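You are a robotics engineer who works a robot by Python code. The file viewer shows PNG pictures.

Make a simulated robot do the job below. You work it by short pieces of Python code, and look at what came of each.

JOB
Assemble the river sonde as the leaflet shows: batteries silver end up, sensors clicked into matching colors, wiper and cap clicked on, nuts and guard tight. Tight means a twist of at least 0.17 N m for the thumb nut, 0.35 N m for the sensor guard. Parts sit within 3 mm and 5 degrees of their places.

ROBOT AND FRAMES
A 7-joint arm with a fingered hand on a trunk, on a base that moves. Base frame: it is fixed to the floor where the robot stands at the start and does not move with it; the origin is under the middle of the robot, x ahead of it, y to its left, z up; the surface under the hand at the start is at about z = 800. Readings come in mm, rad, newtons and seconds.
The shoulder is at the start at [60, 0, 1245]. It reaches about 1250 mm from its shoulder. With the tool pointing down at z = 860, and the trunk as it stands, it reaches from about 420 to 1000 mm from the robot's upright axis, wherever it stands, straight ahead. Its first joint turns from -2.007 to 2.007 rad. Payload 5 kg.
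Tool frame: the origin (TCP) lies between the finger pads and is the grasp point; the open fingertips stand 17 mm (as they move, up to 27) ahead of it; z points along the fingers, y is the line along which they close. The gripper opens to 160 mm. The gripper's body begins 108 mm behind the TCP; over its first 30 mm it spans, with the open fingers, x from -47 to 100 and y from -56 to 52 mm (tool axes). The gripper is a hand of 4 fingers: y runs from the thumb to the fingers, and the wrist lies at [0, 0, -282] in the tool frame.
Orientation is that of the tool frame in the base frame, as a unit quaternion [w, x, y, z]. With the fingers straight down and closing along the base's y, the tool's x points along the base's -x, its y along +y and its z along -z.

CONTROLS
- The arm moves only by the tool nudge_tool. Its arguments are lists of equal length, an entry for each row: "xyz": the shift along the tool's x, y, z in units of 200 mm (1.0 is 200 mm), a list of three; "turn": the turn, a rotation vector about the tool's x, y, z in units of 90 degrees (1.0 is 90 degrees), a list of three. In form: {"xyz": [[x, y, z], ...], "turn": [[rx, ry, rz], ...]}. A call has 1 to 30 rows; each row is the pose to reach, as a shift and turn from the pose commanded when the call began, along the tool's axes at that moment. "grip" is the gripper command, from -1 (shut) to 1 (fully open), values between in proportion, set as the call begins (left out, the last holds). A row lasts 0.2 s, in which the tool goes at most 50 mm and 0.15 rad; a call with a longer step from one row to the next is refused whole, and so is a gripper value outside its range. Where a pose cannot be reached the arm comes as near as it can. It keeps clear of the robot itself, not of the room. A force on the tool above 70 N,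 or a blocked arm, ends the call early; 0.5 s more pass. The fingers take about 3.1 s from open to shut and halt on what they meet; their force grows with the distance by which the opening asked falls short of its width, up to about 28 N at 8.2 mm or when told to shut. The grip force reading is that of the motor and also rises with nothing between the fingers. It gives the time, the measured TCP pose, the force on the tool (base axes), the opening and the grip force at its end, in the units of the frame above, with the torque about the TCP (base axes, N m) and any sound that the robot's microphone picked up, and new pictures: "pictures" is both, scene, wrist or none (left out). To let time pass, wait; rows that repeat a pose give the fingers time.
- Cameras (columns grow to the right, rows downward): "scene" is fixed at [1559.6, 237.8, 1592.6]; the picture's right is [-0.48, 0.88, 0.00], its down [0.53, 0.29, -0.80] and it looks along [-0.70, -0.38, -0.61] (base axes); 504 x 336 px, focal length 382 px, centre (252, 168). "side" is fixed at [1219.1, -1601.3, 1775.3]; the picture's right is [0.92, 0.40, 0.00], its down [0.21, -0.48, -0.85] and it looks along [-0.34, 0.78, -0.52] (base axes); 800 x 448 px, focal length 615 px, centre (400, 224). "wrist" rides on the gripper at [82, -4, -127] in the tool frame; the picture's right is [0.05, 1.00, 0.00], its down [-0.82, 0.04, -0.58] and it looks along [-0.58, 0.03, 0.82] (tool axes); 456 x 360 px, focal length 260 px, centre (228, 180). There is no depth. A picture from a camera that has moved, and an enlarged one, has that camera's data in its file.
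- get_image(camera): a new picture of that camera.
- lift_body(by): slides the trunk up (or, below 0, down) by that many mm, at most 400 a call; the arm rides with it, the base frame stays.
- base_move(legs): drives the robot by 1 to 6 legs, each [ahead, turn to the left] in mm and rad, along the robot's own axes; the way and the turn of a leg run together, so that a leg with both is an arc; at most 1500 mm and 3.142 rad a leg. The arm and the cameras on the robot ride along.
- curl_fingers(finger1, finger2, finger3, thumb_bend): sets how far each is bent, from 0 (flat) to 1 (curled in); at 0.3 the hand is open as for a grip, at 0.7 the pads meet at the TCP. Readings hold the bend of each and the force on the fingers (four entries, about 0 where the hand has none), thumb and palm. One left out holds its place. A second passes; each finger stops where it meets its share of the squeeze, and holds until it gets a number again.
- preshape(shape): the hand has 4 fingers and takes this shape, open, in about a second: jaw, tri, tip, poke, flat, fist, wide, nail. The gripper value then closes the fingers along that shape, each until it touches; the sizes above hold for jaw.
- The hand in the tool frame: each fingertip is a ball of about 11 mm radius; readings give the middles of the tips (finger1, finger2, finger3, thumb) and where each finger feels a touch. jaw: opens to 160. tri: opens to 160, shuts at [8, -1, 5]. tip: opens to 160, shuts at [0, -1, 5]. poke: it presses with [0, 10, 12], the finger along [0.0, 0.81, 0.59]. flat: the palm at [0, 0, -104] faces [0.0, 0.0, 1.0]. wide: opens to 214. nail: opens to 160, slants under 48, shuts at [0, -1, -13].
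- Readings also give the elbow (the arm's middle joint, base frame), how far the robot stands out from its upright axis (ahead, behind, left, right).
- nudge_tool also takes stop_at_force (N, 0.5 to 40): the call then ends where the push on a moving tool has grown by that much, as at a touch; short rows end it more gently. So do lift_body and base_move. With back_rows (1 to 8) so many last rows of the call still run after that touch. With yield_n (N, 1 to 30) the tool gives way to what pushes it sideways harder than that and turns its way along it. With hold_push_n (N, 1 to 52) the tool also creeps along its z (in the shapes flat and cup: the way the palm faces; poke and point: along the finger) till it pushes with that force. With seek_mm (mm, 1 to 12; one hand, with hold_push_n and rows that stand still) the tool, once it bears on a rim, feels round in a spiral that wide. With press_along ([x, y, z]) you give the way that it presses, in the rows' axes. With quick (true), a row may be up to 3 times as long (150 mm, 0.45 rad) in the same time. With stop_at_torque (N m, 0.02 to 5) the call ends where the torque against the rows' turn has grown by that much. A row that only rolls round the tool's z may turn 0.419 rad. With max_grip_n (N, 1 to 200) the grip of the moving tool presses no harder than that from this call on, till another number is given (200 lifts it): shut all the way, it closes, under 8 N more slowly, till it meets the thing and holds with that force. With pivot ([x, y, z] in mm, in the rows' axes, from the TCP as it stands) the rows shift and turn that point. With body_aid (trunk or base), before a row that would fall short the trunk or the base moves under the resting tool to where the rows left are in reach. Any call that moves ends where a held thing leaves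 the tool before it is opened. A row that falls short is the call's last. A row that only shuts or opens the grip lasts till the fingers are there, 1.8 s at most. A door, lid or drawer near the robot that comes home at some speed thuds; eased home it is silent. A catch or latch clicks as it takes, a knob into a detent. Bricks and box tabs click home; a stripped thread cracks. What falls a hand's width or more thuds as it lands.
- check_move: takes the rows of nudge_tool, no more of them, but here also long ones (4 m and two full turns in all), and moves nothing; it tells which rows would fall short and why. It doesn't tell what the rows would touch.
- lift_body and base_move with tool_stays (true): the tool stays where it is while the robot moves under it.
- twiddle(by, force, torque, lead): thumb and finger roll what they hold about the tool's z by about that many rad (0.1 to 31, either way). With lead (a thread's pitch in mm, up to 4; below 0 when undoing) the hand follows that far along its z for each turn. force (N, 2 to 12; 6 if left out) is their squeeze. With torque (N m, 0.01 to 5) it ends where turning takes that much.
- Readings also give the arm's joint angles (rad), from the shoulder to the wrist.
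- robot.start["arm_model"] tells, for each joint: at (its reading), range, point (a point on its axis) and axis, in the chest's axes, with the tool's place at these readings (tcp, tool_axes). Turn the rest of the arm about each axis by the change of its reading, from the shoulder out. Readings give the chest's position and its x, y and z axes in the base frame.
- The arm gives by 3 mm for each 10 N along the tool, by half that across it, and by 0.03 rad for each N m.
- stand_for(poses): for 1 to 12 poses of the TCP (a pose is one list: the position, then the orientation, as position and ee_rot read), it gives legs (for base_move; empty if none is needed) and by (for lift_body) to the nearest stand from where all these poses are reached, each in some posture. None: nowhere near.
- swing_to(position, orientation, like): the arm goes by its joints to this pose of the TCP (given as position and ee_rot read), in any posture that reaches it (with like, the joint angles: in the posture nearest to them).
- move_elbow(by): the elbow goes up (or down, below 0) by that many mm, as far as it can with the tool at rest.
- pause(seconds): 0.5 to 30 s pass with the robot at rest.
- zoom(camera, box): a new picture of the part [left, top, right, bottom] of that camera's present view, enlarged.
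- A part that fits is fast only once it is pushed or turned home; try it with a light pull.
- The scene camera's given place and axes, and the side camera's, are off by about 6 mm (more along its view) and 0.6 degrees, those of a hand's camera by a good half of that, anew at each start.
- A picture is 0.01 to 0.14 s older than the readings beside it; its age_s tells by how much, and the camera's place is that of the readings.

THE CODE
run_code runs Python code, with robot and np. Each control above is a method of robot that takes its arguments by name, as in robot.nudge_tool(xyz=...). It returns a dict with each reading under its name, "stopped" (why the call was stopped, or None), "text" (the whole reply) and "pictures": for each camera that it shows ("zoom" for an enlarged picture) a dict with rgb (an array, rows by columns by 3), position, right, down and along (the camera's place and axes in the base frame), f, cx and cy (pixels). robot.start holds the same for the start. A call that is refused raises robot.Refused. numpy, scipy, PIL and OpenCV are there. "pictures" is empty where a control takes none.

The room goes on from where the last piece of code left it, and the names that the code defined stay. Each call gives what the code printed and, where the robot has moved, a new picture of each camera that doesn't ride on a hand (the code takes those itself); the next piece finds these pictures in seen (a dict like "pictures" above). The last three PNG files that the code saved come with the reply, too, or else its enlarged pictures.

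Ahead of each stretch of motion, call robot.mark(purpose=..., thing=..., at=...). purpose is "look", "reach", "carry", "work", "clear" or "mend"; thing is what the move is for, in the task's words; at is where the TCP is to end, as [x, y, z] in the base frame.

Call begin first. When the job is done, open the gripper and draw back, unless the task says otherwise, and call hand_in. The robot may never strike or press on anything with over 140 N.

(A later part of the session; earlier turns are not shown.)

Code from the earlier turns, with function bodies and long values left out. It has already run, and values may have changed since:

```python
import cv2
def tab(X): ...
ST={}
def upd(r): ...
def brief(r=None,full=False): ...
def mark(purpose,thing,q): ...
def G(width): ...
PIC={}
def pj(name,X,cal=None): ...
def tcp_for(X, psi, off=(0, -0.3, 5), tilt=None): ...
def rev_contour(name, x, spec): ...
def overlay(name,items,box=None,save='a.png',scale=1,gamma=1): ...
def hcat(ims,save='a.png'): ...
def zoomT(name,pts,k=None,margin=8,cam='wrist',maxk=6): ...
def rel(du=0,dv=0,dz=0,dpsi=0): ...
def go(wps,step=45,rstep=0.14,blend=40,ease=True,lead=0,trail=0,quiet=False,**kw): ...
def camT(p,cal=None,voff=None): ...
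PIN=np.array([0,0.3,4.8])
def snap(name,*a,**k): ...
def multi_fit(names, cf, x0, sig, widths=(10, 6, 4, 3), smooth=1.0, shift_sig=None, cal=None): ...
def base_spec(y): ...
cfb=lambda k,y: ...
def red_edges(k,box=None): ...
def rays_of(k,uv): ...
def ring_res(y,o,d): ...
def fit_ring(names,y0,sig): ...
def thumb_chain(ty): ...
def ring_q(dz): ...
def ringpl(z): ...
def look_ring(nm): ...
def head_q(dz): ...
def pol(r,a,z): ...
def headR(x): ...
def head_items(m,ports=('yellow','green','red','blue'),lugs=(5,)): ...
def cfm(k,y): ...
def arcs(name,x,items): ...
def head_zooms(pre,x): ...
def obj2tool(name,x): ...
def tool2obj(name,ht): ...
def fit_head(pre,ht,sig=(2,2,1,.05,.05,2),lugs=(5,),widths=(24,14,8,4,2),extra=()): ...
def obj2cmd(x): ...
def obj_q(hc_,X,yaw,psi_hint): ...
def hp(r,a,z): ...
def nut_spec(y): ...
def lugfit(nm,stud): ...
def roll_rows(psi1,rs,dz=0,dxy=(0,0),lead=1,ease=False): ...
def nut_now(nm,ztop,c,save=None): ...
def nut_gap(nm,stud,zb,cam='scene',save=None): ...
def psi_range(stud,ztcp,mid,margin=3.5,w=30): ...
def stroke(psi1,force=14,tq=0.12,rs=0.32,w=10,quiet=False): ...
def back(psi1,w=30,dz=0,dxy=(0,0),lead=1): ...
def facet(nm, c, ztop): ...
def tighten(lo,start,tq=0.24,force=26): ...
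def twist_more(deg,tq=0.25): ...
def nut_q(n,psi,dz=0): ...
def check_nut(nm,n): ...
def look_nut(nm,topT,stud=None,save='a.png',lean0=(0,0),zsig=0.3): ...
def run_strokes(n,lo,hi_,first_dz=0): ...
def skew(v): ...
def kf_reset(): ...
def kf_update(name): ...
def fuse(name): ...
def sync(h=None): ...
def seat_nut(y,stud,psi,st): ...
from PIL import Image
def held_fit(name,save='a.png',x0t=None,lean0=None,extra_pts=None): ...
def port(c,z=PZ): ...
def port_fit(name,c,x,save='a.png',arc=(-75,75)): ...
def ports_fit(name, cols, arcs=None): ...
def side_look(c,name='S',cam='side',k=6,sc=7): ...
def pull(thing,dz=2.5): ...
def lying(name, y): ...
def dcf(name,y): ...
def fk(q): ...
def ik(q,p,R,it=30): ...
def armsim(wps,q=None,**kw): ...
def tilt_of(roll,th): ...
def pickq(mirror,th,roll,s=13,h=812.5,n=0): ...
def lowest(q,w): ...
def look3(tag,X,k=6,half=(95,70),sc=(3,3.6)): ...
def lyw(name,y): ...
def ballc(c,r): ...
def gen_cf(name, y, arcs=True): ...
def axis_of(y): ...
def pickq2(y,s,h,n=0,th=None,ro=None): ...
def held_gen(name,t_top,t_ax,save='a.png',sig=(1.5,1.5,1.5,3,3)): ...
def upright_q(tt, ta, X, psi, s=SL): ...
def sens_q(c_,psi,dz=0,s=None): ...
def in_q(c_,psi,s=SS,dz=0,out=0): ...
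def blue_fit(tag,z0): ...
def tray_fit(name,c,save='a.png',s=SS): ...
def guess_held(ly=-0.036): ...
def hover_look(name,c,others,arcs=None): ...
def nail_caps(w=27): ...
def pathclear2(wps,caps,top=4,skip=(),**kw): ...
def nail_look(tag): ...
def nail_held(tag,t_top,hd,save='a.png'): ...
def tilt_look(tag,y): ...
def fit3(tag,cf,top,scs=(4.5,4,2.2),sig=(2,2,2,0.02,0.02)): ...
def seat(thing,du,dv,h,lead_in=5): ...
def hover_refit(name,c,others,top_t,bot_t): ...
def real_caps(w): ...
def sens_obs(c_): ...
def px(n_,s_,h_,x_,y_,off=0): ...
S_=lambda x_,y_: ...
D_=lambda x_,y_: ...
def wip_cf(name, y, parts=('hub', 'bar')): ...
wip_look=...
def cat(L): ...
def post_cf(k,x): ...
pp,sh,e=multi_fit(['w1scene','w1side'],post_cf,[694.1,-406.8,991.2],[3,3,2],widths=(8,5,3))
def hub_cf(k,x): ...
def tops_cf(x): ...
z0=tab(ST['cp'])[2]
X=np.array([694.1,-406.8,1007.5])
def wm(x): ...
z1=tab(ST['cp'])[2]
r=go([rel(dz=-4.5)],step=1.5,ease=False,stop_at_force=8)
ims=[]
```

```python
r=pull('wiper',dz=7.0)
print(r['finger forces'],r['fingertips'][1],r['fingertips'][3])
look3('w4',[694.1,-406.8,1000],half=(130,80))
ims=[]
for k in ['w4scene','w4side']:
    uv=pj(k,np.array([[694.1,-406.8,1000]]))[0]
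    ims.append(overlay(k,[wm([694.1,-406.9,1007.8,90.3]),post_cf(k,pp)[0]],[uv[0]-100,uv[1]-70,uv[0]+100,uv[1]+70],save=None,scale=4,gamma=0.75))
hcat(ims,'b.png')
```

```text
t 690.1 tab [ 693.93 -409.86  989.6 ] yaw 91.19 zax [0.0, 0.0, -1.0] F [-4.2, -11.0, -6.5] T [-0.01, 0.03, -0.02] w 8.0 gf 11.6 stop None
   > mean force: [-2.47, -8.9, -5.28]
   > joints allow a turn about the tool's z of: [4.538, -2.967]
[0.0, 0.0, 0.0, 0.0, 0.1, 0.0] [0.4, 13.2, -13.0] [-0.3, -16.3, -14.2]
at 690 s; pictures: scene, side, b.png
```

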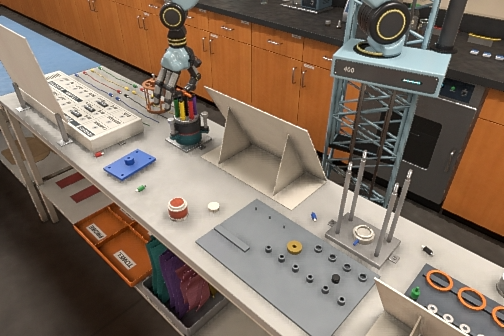

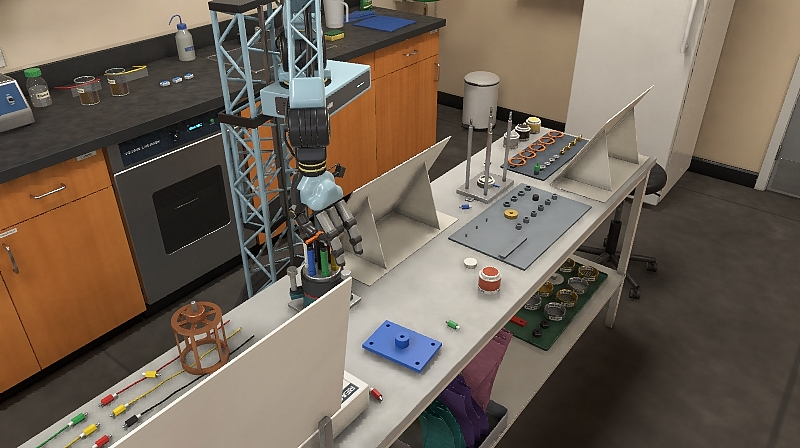

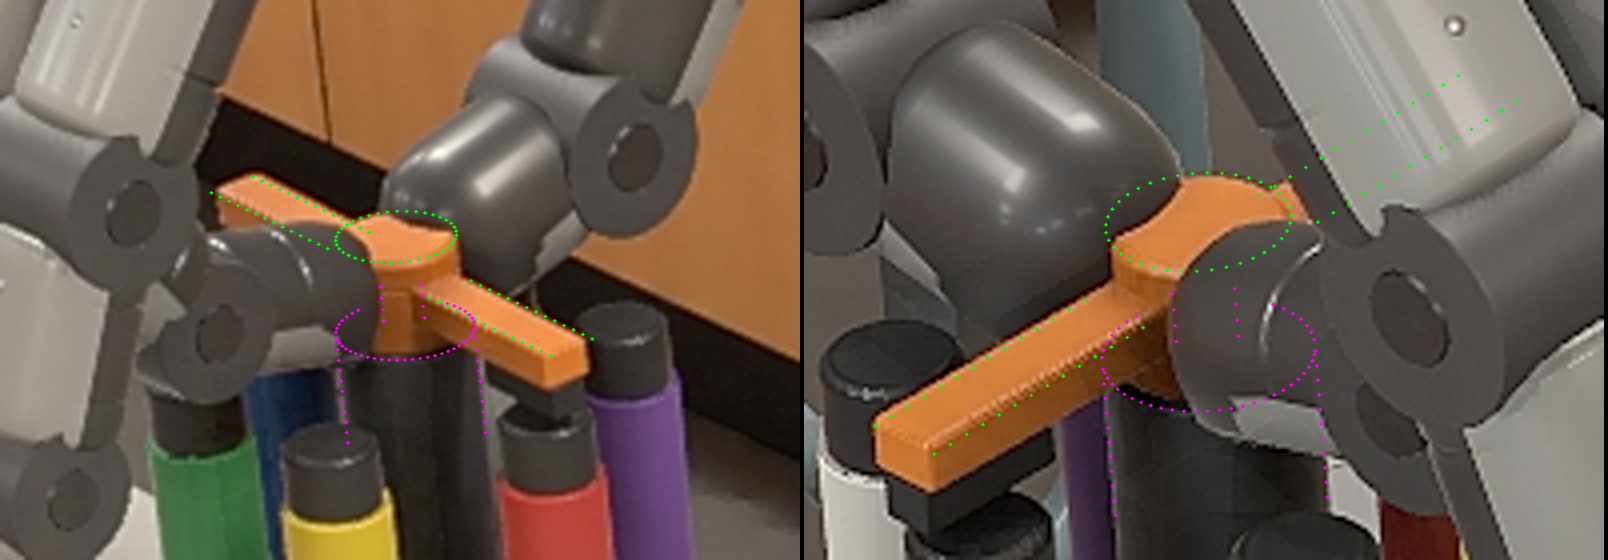

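```python
mark('clear','wiper',rel(dz=-1))
r=go([rel(dz=-0.5)],ease=False,trail=2,grip=G(30))
print(r['finger forces'],r['fingertips'][1],r['fingertips'][3])
look3('w5',[694.1,-406.8,1000],half=(130,80))
ims=[]
for k in ['w5scene','w5side']:
    uv=pj(k,np.array([[694.1,-406.8,1000]]))[0]
    ims.append(overlay(k,[wm([694.1,-406.9,1007.8,90.3]),post_cf(k,pp)[0]],[uv[0]-100,uv[1]-70,uv[0]+100,uv[1]+70],save=None,scale=4,gamma=0.75))
hcat(ims,'b.png')
snap('wc5'); Image.fromarray(cv2.resize(PIC['wc5']['rgb'],None,fx=2,fy=2,interpolation=cv2.INTER_CUBIC)).save('a.png')
```

```text
t 693.1 tab [ 694.51 -407.02  992.  ] yaw 91.19 zax [0.002, -0.001, -1.0] F [0.3, -0.2, 0.1] T [-0.01, -0.01, 0.0] w 30.9 gf 0.0 stop None
   > mean force: [0.11, -0.04, 0.17]
   > joints allow a turn about the tool's z of: [4.538, -2.967]
   > heard: pop
[0.0, 0.0, 0.0, 0.0, 0.1, 0.0] [-0.3, 25.4, -11.8] [0.6, -27.5, -13.4]
at 693 s; pictures: scene, side, b.png, a.png
```

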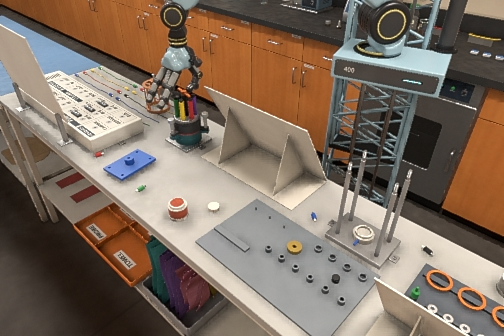

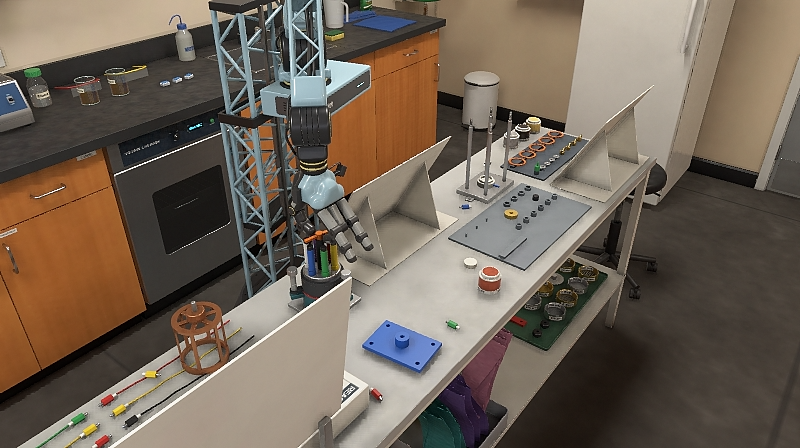

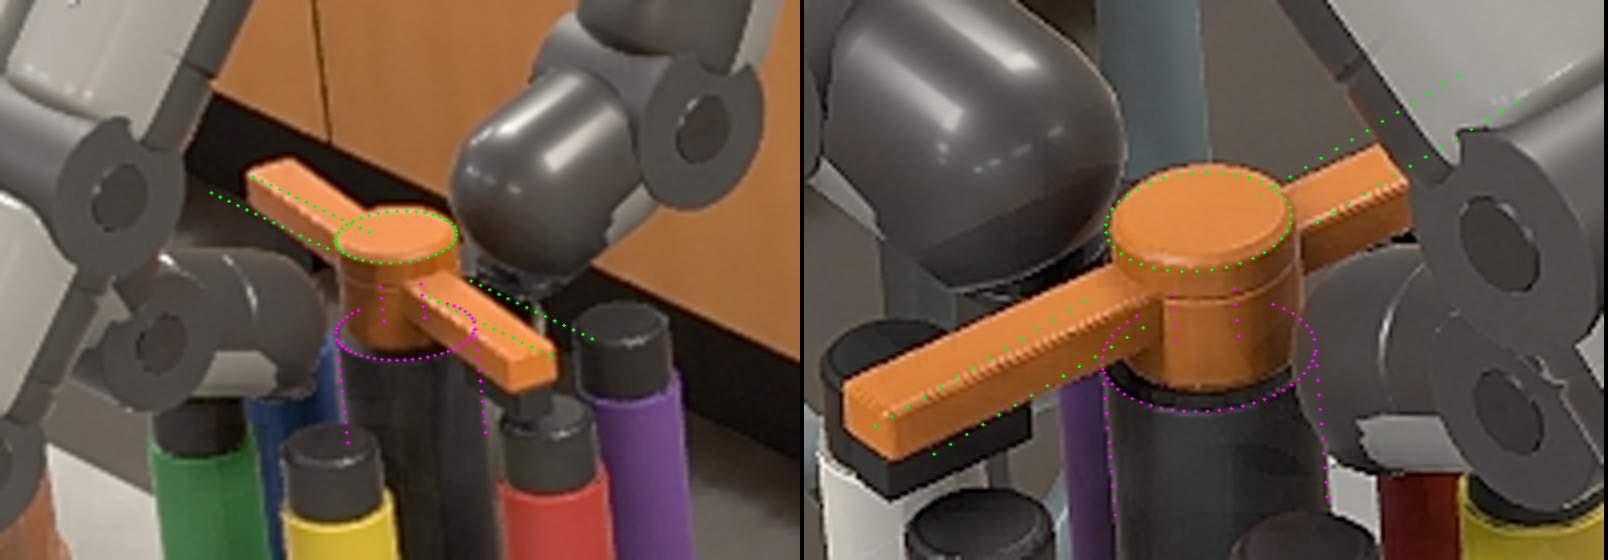

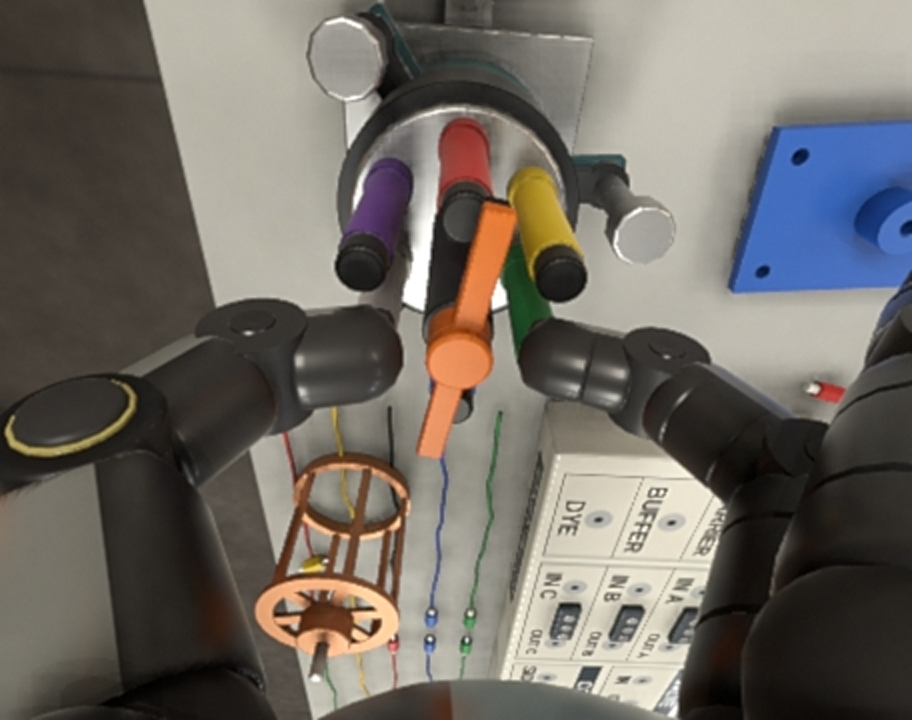

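```python
p=wip_look('wc5z',[694.1,-406.9,1008.3,79.5],sig=(2,2,0.6,5))
def hub_cf2(k,x):
    top=[x[0],x[1],x[2],0,0]
    L=[rev_contour(k,top,[('c',0.7,8.9,110,250),('c',15.5,8.9,-30,40)])]
    a=axis_of([0,0,0,x[3],0]); n=np.array([-a[1],a[0],0]); t3=np.array(x[:3])
    for sg in ((-1,) if 'side' in k else (1,-1)):
        for s2 in (1,-1): L.append((t3+np.outer(np.linspace(16,37,10)*sg,a)+s2*3.95*n-[0,0,5.2],np.tile(a,(10,1))))
        L.append((t3+sg*40*a+np.outer(np.linspace(-3,3,6),n)-[0,0,5.2],np.tile(n,(6,1))))
    return cat(L)
ph,sh,e=multi_fit(['w5scene','w5side'],hub_cf2,[694.1,-407,1008.3,p[3]],[3,3,2,4],widths=(8,5,3)); print(ph,e)
ph4,sh,e=multi_fit(['w4scene','w4side'],hub_cf2,[694.1,-407,1007.5,90],[3,3,2,4],widths=(8,5,3)); print('seated',ph4,e)
ph2,sh,e=multi_fit(['w2scene','w2side'],hub_cf2,[694.1,-407,1007.5,90],[3,3,2,4],widths=(8,5,3)); print('before snap',ph2,e)
print(PIN)
```

```text
[ 694.07 -406.52 1008.66   80.38] 0.5 hub top in tool [  0.67  -0.73 -16.96] yaw rel -10.825383288305886
[ 694.17 -406.83 1008.9    80.45] {'w5scene': 0.25, 'w5side': 0.41}
seated [ 693.96 -407.39 1007.74   88.67] {'w4scene': 0.31, 'w4side': 0.25}
before snap [ 694.47 -407.27 1008.41   89.37] {'w2scene': 0.57, 'w2side': 0.53}
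[0.  0.3 4.8]
at 693 s; pictures: a.png
```

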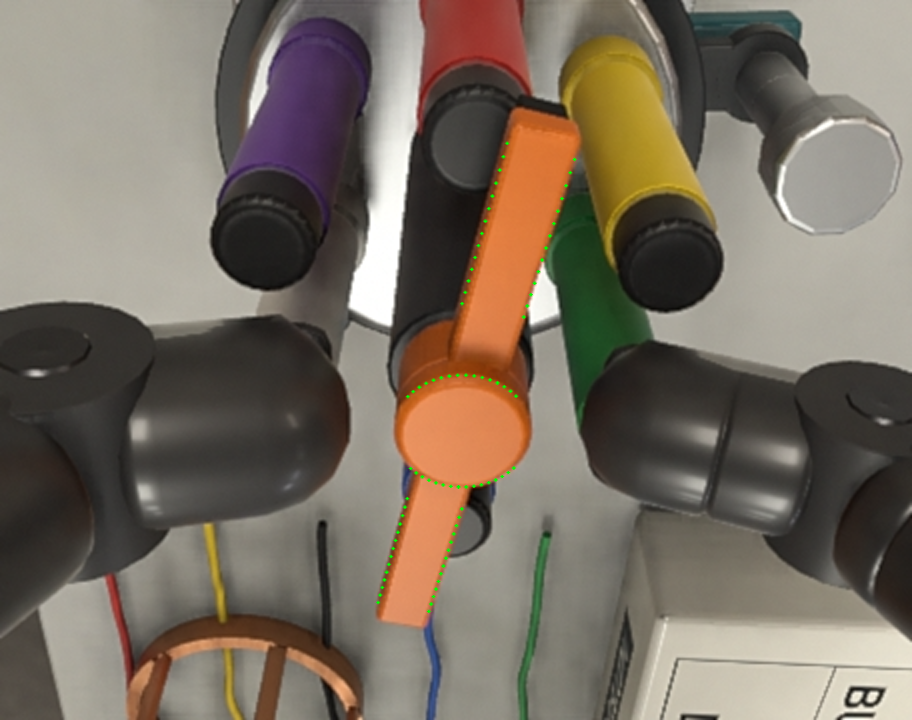

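```python
GP=np.array([619.6,-709.9,959])
zoomT('g_a',[GP+[0,0,5],GP+[60,0,-30],GP+[-60,0,-30],GP+[60,55,-160],GP+[-60,55,-160],GP+[0,-60,-30]],margin=10)
c=tab(ST['cp']); print(c, ST['psi'])
mark('mend','wiper',(694.1,-406.9,1022))
go([(c[0],c[1],1005,89),(694.1,-406.9,1022,82)],step=14,blend=6)
r=upd(robot.preshape(shape='tip')); brief(r)
q=(*tcp_for([694.15,-406.9,1003.3],82,PIN),82); print(q)
print(pathclear2([q],real_caps(28),top=6))
```

```text
[ 695.03 -406.85  991.61] 91.1306869455234
t 694.7 tab [ 693.59 -405.92 1021.9 ] yaw 82.16 zax [0.001, -0.001, -1.0] F [-0.4, 0.7, 0.7] T [0.01, -0.01, 0.01] w 30.9 gf 0.0 stop None
   > joints allow a turn about the tool's z of: [4.363, -3.142]
t 695.6 tab [ 693.59 -405.92 1021.9 ] yaw 82.16 zax [0.002, -0.004, -1.0] F [-0.8, -0.2, 0.4] T [-0.02, 0.0, -0.02] w 158.5 gf 0.0 stop None
(np.float64(693.8529195793775), np.float64(-406.858248069712), np.float64(1008.0999999999999), 82)
[(5.4, 'in_green', 'f0', [694.0, -407.0, 1008.0, 82.0]), (5.6, 'in_purple', 't0', [694.0, -407.0, 1008.0, 82.0]), (7.3, 'post', 'f0', [694.0, -407.0, 1008.0, 82.0]), (9.3, 'in_yellow', 'f0', [694.0, -407.0, 1008.0, 82.0]), (11.8, 'in_white', 't0', [694.0, -407.0, 1011.0, 82.0])]
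at 696 s; pictures: scene, side, 1153_zoom.png
```

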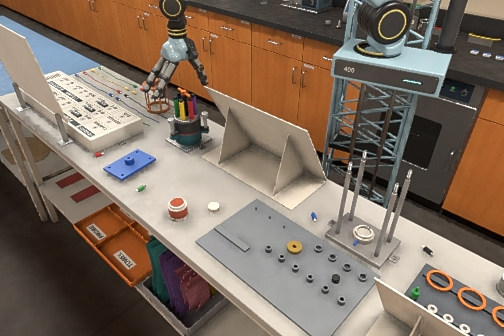

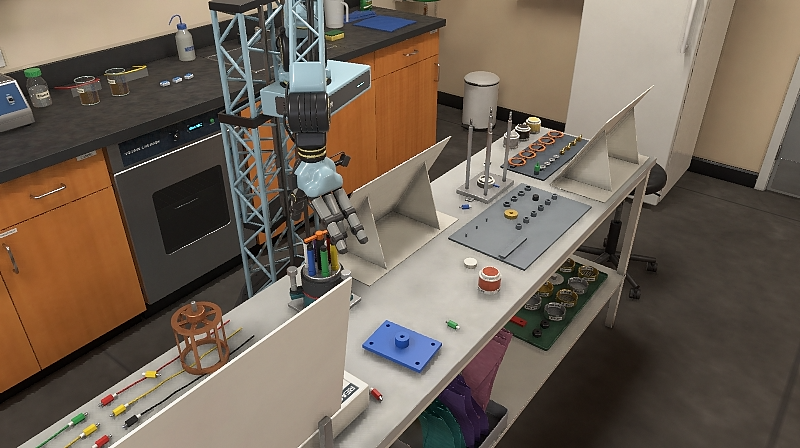

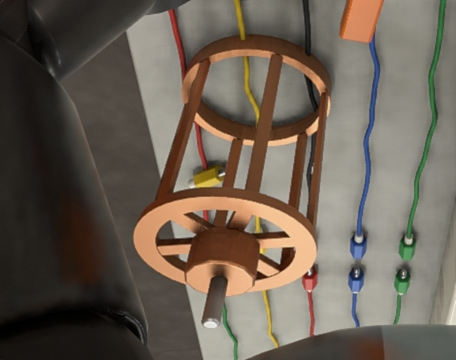

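```python
snap('wc6')
zoomT('g_b',[GP+[0,0,5],GP+[60,0,-30],GP+[-60,0,-30],GP+[60,55,-160],GP+[-60,55,-160],GP+[0,-60,-30]],margin=10)
q=(693.9,-406.9,1008.0,82)
mark('mend','wiper',q)
r=go([q],step=6,lead=2,grip=G(28),stop_at_force=4)
print(r['finger forces'],r['fingertips'][1],r['fingertips'][3])
p=wip_look('wc7z',[694.1,-406.9,1008.8,80.4],sig=(2,2,0.3,3))
look3('w7',[694.1,-406.8,1002],half=(130,80))
```

```text
t 700.0 tab [ 694.04 -406.83 1008.4 ] yaw 82.16 zax [0.0, 0.0, -1.0] F [0.3, 0.4, 1.0] T [0.01, 0.0, 0.01] w 27.1 gf 0.1 stop stopped in row 6: the force on the tool changed by as much as was asked; the commanded pose now lies on the row's line, as far along as the tool got
   > touch: [-, -, -, [6.8, -29.9, 19.0]]
   > joints allow a turn about the tool's z of: [4.363, -3.142]
   > stopped in row 6: the force on the tool changed by as much as was asked; the commanded pose now lies on the row's line, as far along as the tool got
[0.0, 0.0, 0.0, 0.0, 0.7, 0.0] [-0.4, 24.1, 5.7] [-0.1, -26.3, 3.9]
[ 694.02 -406.31 1008.83   80.48] 0.21 hub top in tool [ 0.35 -0.02 -0.14] yaw rel -1.7082357420785712
at 700 s; pictures: scene, side, a.png, b.png
```

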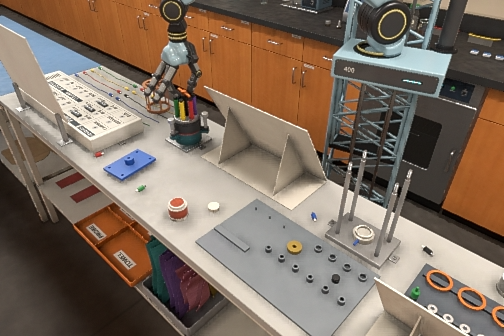

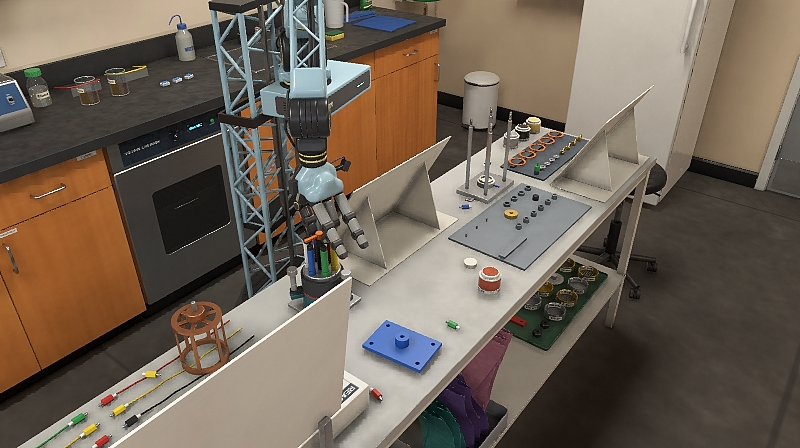

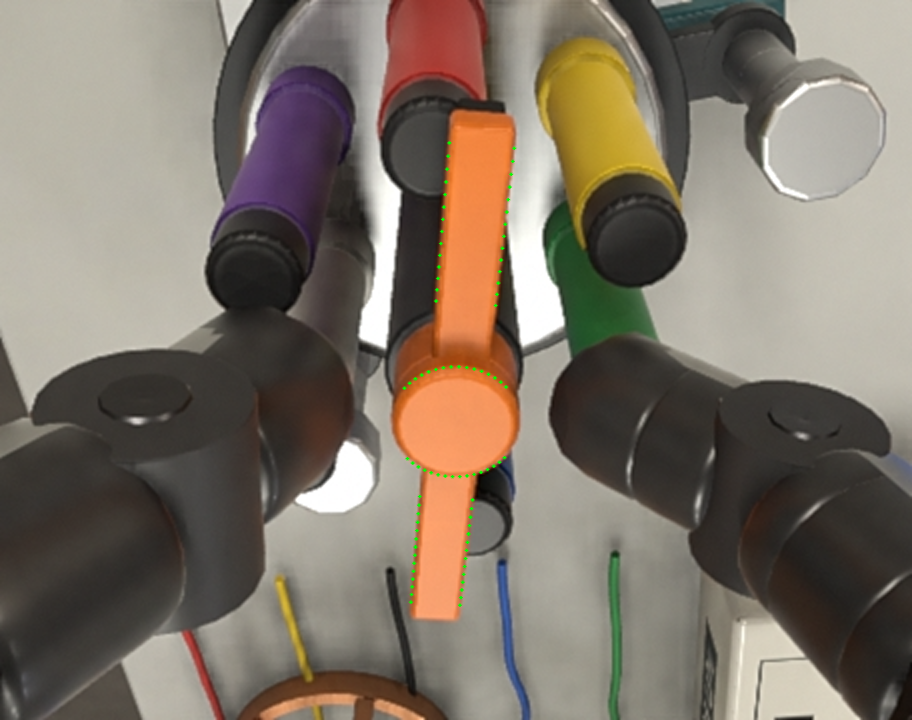

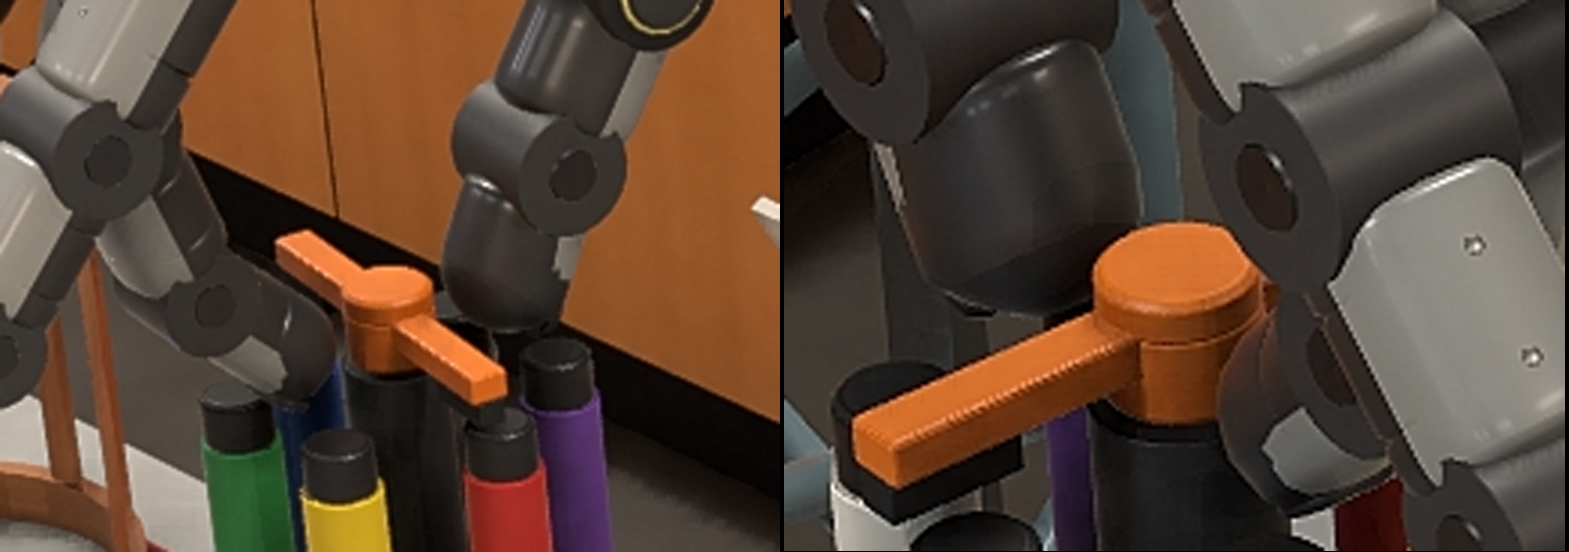

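```python
mark('mend','wiper',rel(dz=0.3))
r=go([rel(0,0.3,0.3)],ease=False,trail=1,grip=-1,max_grip_n=12)
print(r['finger forces'],r['fingertips'][1],r['fingertips'][3])
p=wip_look('wc8z',[694.1,-406.9,1008.8,80.4],sig=(2,2,0.3,3))
```

```text
t 701.7 tab [ 694.07 -406.93 1008.2 ] yaw 82.25 zax [0.0, -0.003, -1.0] F [-0.9, -1.0, 0.2] T [-0.02, -0.03, 0.01] w 14.7 gf 11.4 stop None
   > touch: [-, [0.5, 8.8, 6.2], -, [0.9, -8.7, 3.3]]
   > joints allow a turn about the tool's z of: [4.363, -3.142]
[0.0, 10.9, 0.0, 0.1, 10.5, 0.0] [-0.2, 16.4, 6.3] [0.4, -19.4, 3.1]
[ 693.64 -406.77 1008.87   78.93] 0.41 hub top in tool [-0.26 -0.35 -0.15] yaw rel -3.2732687989149554
at 702 s; pictures: scene, side, a.png
```

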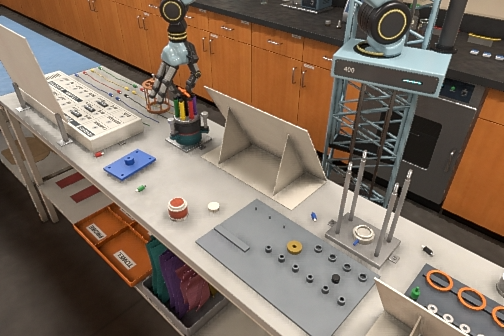

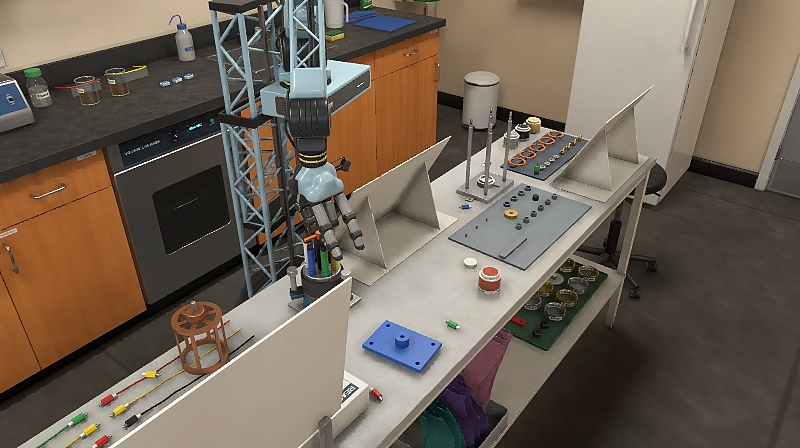

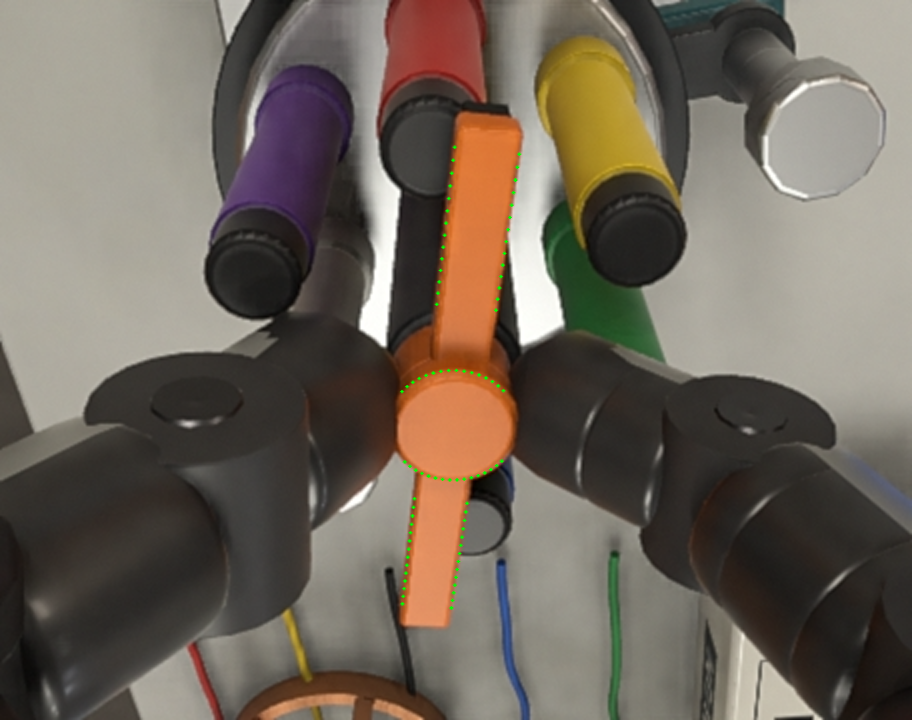

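```python
z0=tab(ST['cp'])[2]
mark('mend','wiper',rel(dz=-0.5))
r=go([rel(0.3,0,4,6),rel(0.3,0,3,11.5),rel(0.3,0,-2.0,11.5)],step=2.5,rstep=0.06,blend=1,ease=False,stop_at_force=3.5)
print(z0-tab(ST['cp'])[2],r['finger forces'],r['fingertips'][1],r['fingertips'][3])
p=wip_look('wc9z',[694.1,-406.9,1008.4,90.3],sig=(2,2,0.3,3))
```

```text
t 703.2 tab [ 693.73 -406.81 1008.5 ] yaw 93.64 zax [0.0, -0.003, -1.0] F [-0.5, -0.3, 0.2] T [0.01, -0.04, 0.0] w 14.6 gf 11.6 stop None
   > touch: [-, [-0.9, 8.2, 5.3], -, [0.5, -10.2, 3.5]]
   > joints allow a turn about the tool's z of: [4.712, -2.967]
2.0 [0.0, 10.6, 0.0, 0.0, 10.8, 0.1] [-0.2, 16.4, 6.3] [0.4, -19.4, 3.1]
[ 693.88 -406.65 1008.43   88.7 ] 0.44 hub top in tool [-0.33 -0.69 -0.24] yaw rel -4.91305356703063
at 703 s; pictures: scene, side, a.png
```

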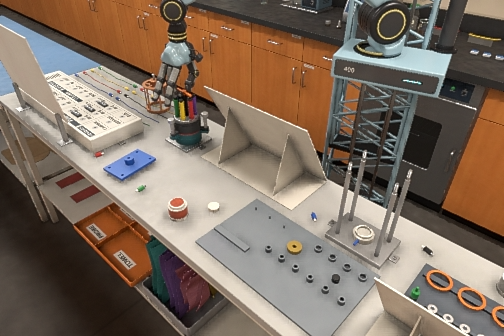

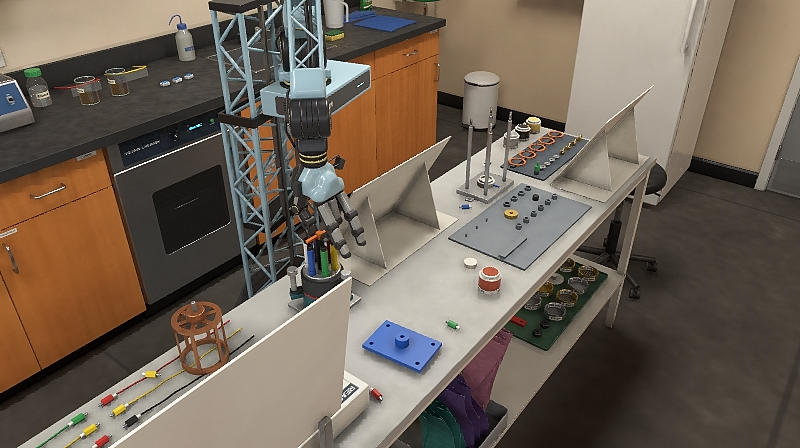

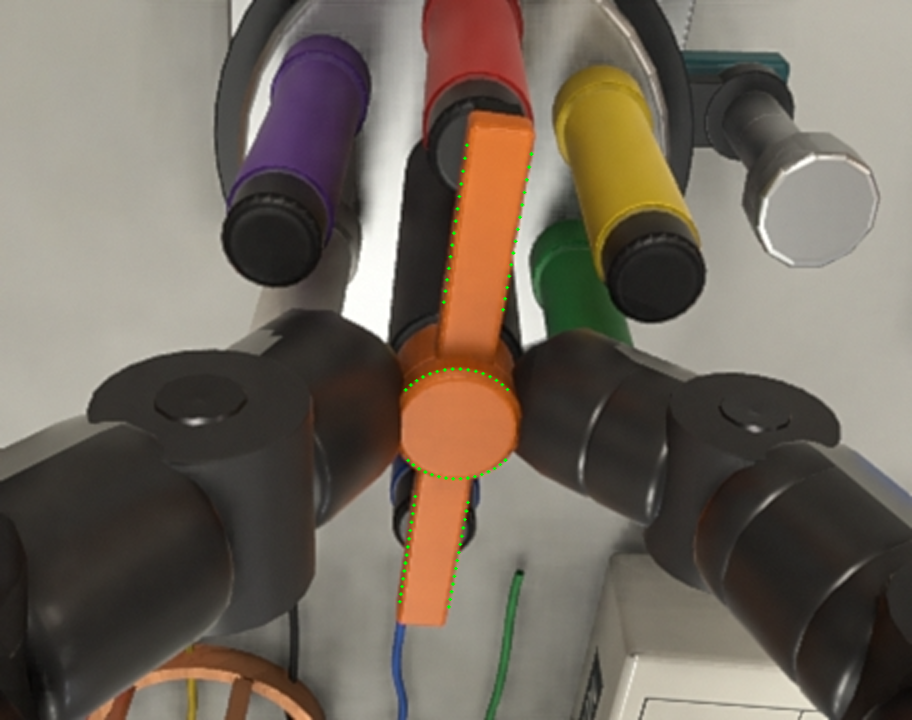

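```python
z1=tab(ST['cp'])[2]
mark('work','wiper',rel(dz=-3.5))
r=go([rel(0,0,-0.5,1.8),rel(0,0,-6,1.8)],step=1.5,rstep=0.04,blend=0.2,ease=False,stop_at_force=9)
print(z1-tab(ST['cp'])[2], r['finger forces'],r['fingertips'][1],r['fingertips'][3])
p=wip_look('wc10z',[694.1,-406.9,1007.7,90.3],sig=(2,2,0.3,3))
look3('w10',[694.1,-406.8,1002],half=(130,80))
```

```text
t 704.5 tab [ 693.5  -406.35 1006.8 ] yaw 94.93 zax [0.003, -0.002, -1.0] F [0.2, 0.2, 8.2] T [0.02, -0.03, 0.03] w 13.5 gf 11.8 stop None
   > touch: [-, [-0.1, 8.6, 6.2], -, [-0.5, -8.8, 2.4]]
   > joints allow a turn about the tool's z of: [4.712, -2.967]
6.0 [0.1, 6.4, 0.1, 0.1, 5.6, 0.0] [-0.1, 13.5, 3.8] [-0.5, -16.2, 1.2]
[ 694.02 -409.47 1007.77   90.79] 1.05 hub top in tool [-3.54 -0.14 -1.2 ] yaw rel -4.364194373507516
at 705 s; pictures: scene, side, a.png, b.png
```

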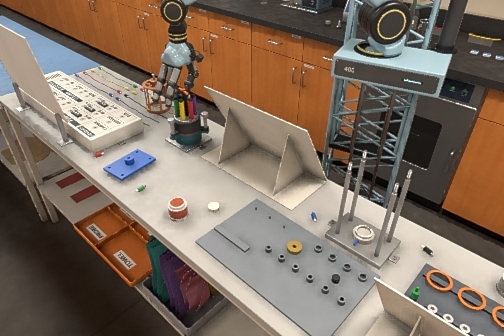

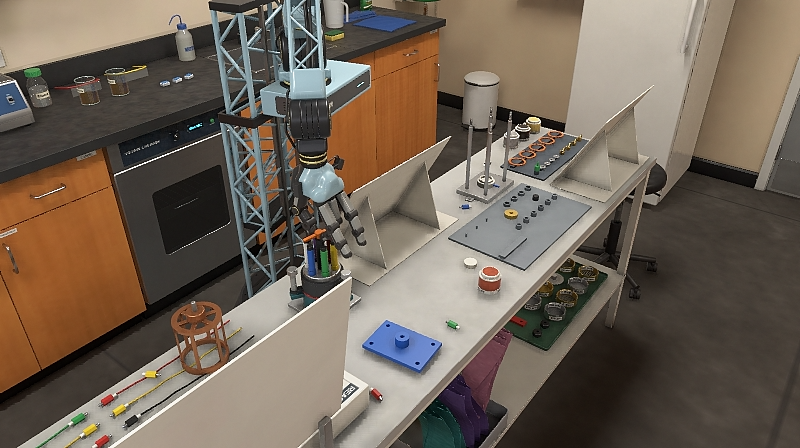

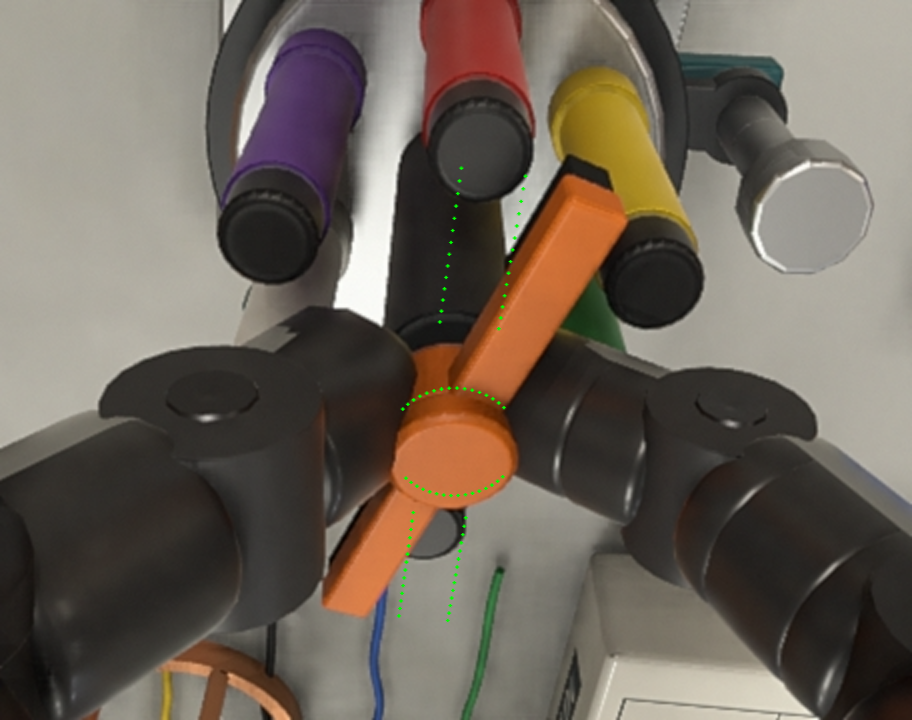

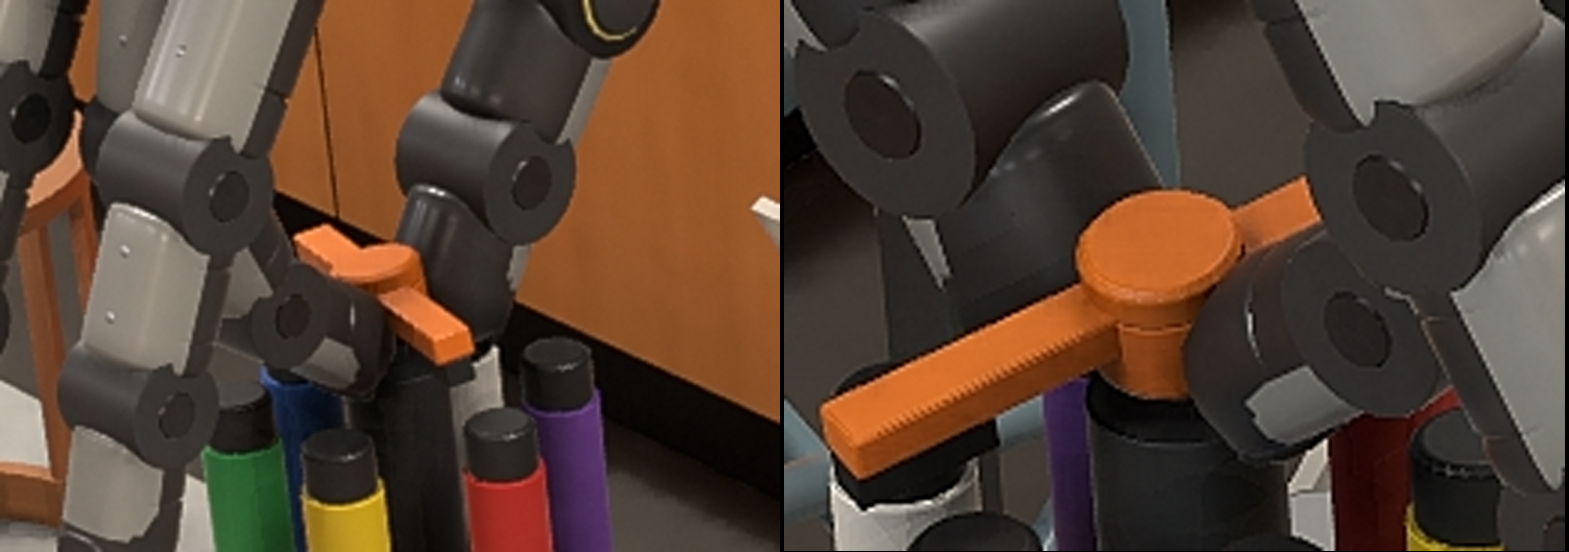

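```python
from scipy.spatial.transform import Rotation as Rot
def wframe(x):
    R=Rot.from_euler('z',x[3],degrees=True)*Rot.from_euler('yx',[x[4],x[5]],degrees=True)
    M=R.as_matrix(); return np.array(x[:3]),M[:,0],M[:,1],M[:,2]
def wmodel(x,full=True):
    top,a,n,z=wframe(x); P=[];T=[]
    for t in np.linspace(0,2*np.pi,40,endpoint=False):
        P.append(top+8.9*(np.cos(t)*a+np.sin(t)*n)-0.7*z); T.append(-np.sin(t)*a+np.cos(t)*n)
    for sg in (1,-1):
        for s2 in (1,-1):
            for s in np.linspace(14,40,12): P.append(top+s*sg*a+s2*3.95*n-5.2*z); T.append(a)
        for s in np.linspace(-3,3,5): P.append(top+40*sg*a+s*n-5.2*z); T.append(n)
    return np.array(P),np.array(T)
def wshow(tags,x,save='b.png'):
    ims=[]
    for k in tags:
        if 'scene' in k or 'side' in k:
            uv=pj(k,np.array([[694.1,-406.8,1002]]))[0]
            ims.append(overlay(k,[wmodel(x)[0],post_cf(k,pp)[0]],[uv[0]-110,uv[1]-75,uv[0]+110,uv[1]+70],save=None,scale=3,gamma=0.75))
        else: ims.append(overlay(k,[wmodel(x)[0],post_cf(k,pp)[0]],[120,40,340,330],save=None,scale=1.5,gamma=0.8))
    hcat(ims,save)
x0=[694.0,-409.5,1011,68,-8,0]
wshow(['w10scene','w10side','wc10z'],x0)
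```

```text
at 705 s; pictures: b.png
```

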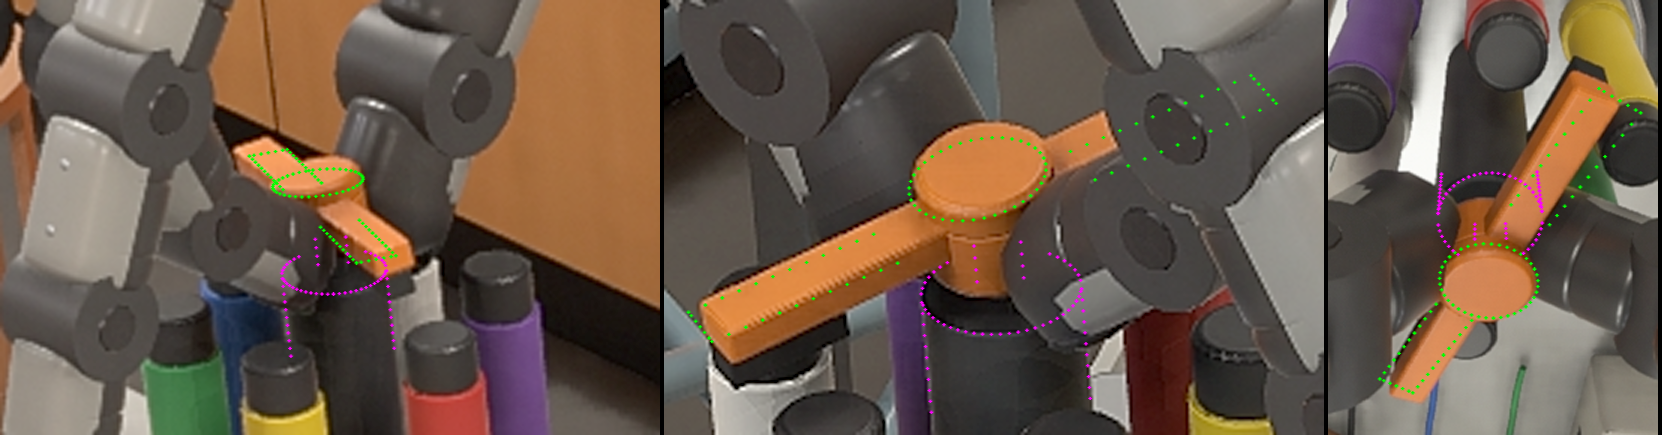

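```python
def wcf(k,x):
    top,a,n,z=wframe(x); o,_=camT(PIC[k]); P=[];T=[]
    d=o-top; ac=np.arctan2(d@n,d@a)
    rng=np.linspace(110,250,18) if 'scene' not in k else np.linspace(150,220,10)
    for t in ac+np.radians(rng):
        P.append(top+8.9*(np.cos(t)*a+np.sin(t)*n)-0.7*z); T.append(-np.sin(t)*a+np.cos(t)*n)
    for sg in ((-1,) if 'side' in k else (1,-1)):
        for s2 in (1,-1):
            for s in np.linspace(20,38,10): P.append(top+s*sg*a+s2*3.95*n-5.2*z); T.append(a)
        for s in np.linspace(-3,3,6): P.append(top+40*sg*a+s*n-5.2*z); T.append(n)
    return np.array(P),np.array(T)
x1,sh,e=multi_fit(['w10scene','w10side','wc10z'],wcf,[693.5,-408.5,1013,72,-8,5],[3,3,3,5,8,10],widths=(12,8,5,3)); print(x1,e)
wshow(['w10scene','w10side','wc10z'],x1)
top,a,n,z=wframe(x1); print('hub bottom centre',top-15.6*z,'axis',z)
```

```text
[ 694.2  -409.38 1012.74   73.54   -7.13    6.52] {'w10scene': 0.28, 'w10side': 0.39, 'wc10z': 0.52}
hub bottom centre [ 693.06 -407.02  997.37] axis [ 0.07 -0.15  0.99]
at 705 s; pictures: b.png
```

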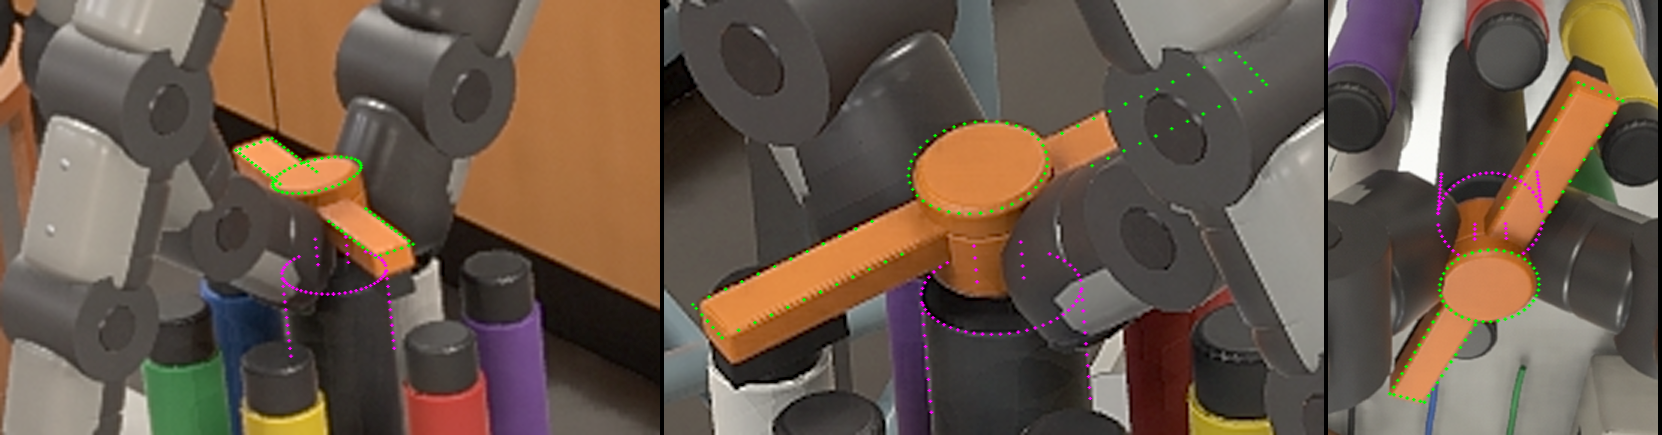

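```python
print(tab(ST['cp']))
mark('mend','wiper',rel(dz=6.5))
r=go([rel(dz=5.5)],step=3,ease=False)
r=go([rel(dz=1.0)],ease=False,trail=2,grip=G(25))
print(r['finger forces'],r['fingertips'][1],r['fingertips'][3])
look3('w11',[694.1,-406.8,1002],half=(130,80))
X=np.array([694.1,-406.8,1007.5])
zoomT('wc11z',[X+[0,46,0],X-[0,46,0],X+[25,0,20],X+[-25,0,20],X+[0,46,-16]],margin=12)
overlay('wc11z',[],scale=2);
```

```text
[ 694.41 -406.45 1001.34]
t 705.5 tab [ 693.14 -407.69 1008.7 ] yaw 94.93 zax [0.002, -0.001, -1.0] F [-0.3, 1.2, 9.6] T [-0.03, -0.11, 0.03] w 10.9 gf 12.4 stop None
   > joints allow a turn about the tool's z of: [4.712, -2.967]
t 706.6 tab [ 693.36 -407.74 1008.5 ] yaw 94.93 zax [0.002, -0.001, -1.0] F [0.5, 0.8, 0.7] T [0.01, 0.0, -0.01] w 26.0 gf 0.0 stop None
   > mean force: [-0.05, -0.15, 0.16]
   > joints allow a turn about the tool's z of: [4.712, -2.967]
[0.1, 0.1, 0.0, 0.0, 0.1, 0.0] [0.9, 22.2, 5.9] [-0.3, -24.9, 4.1]
at 707 s; pictures: scene, side, b.png, a.png
```

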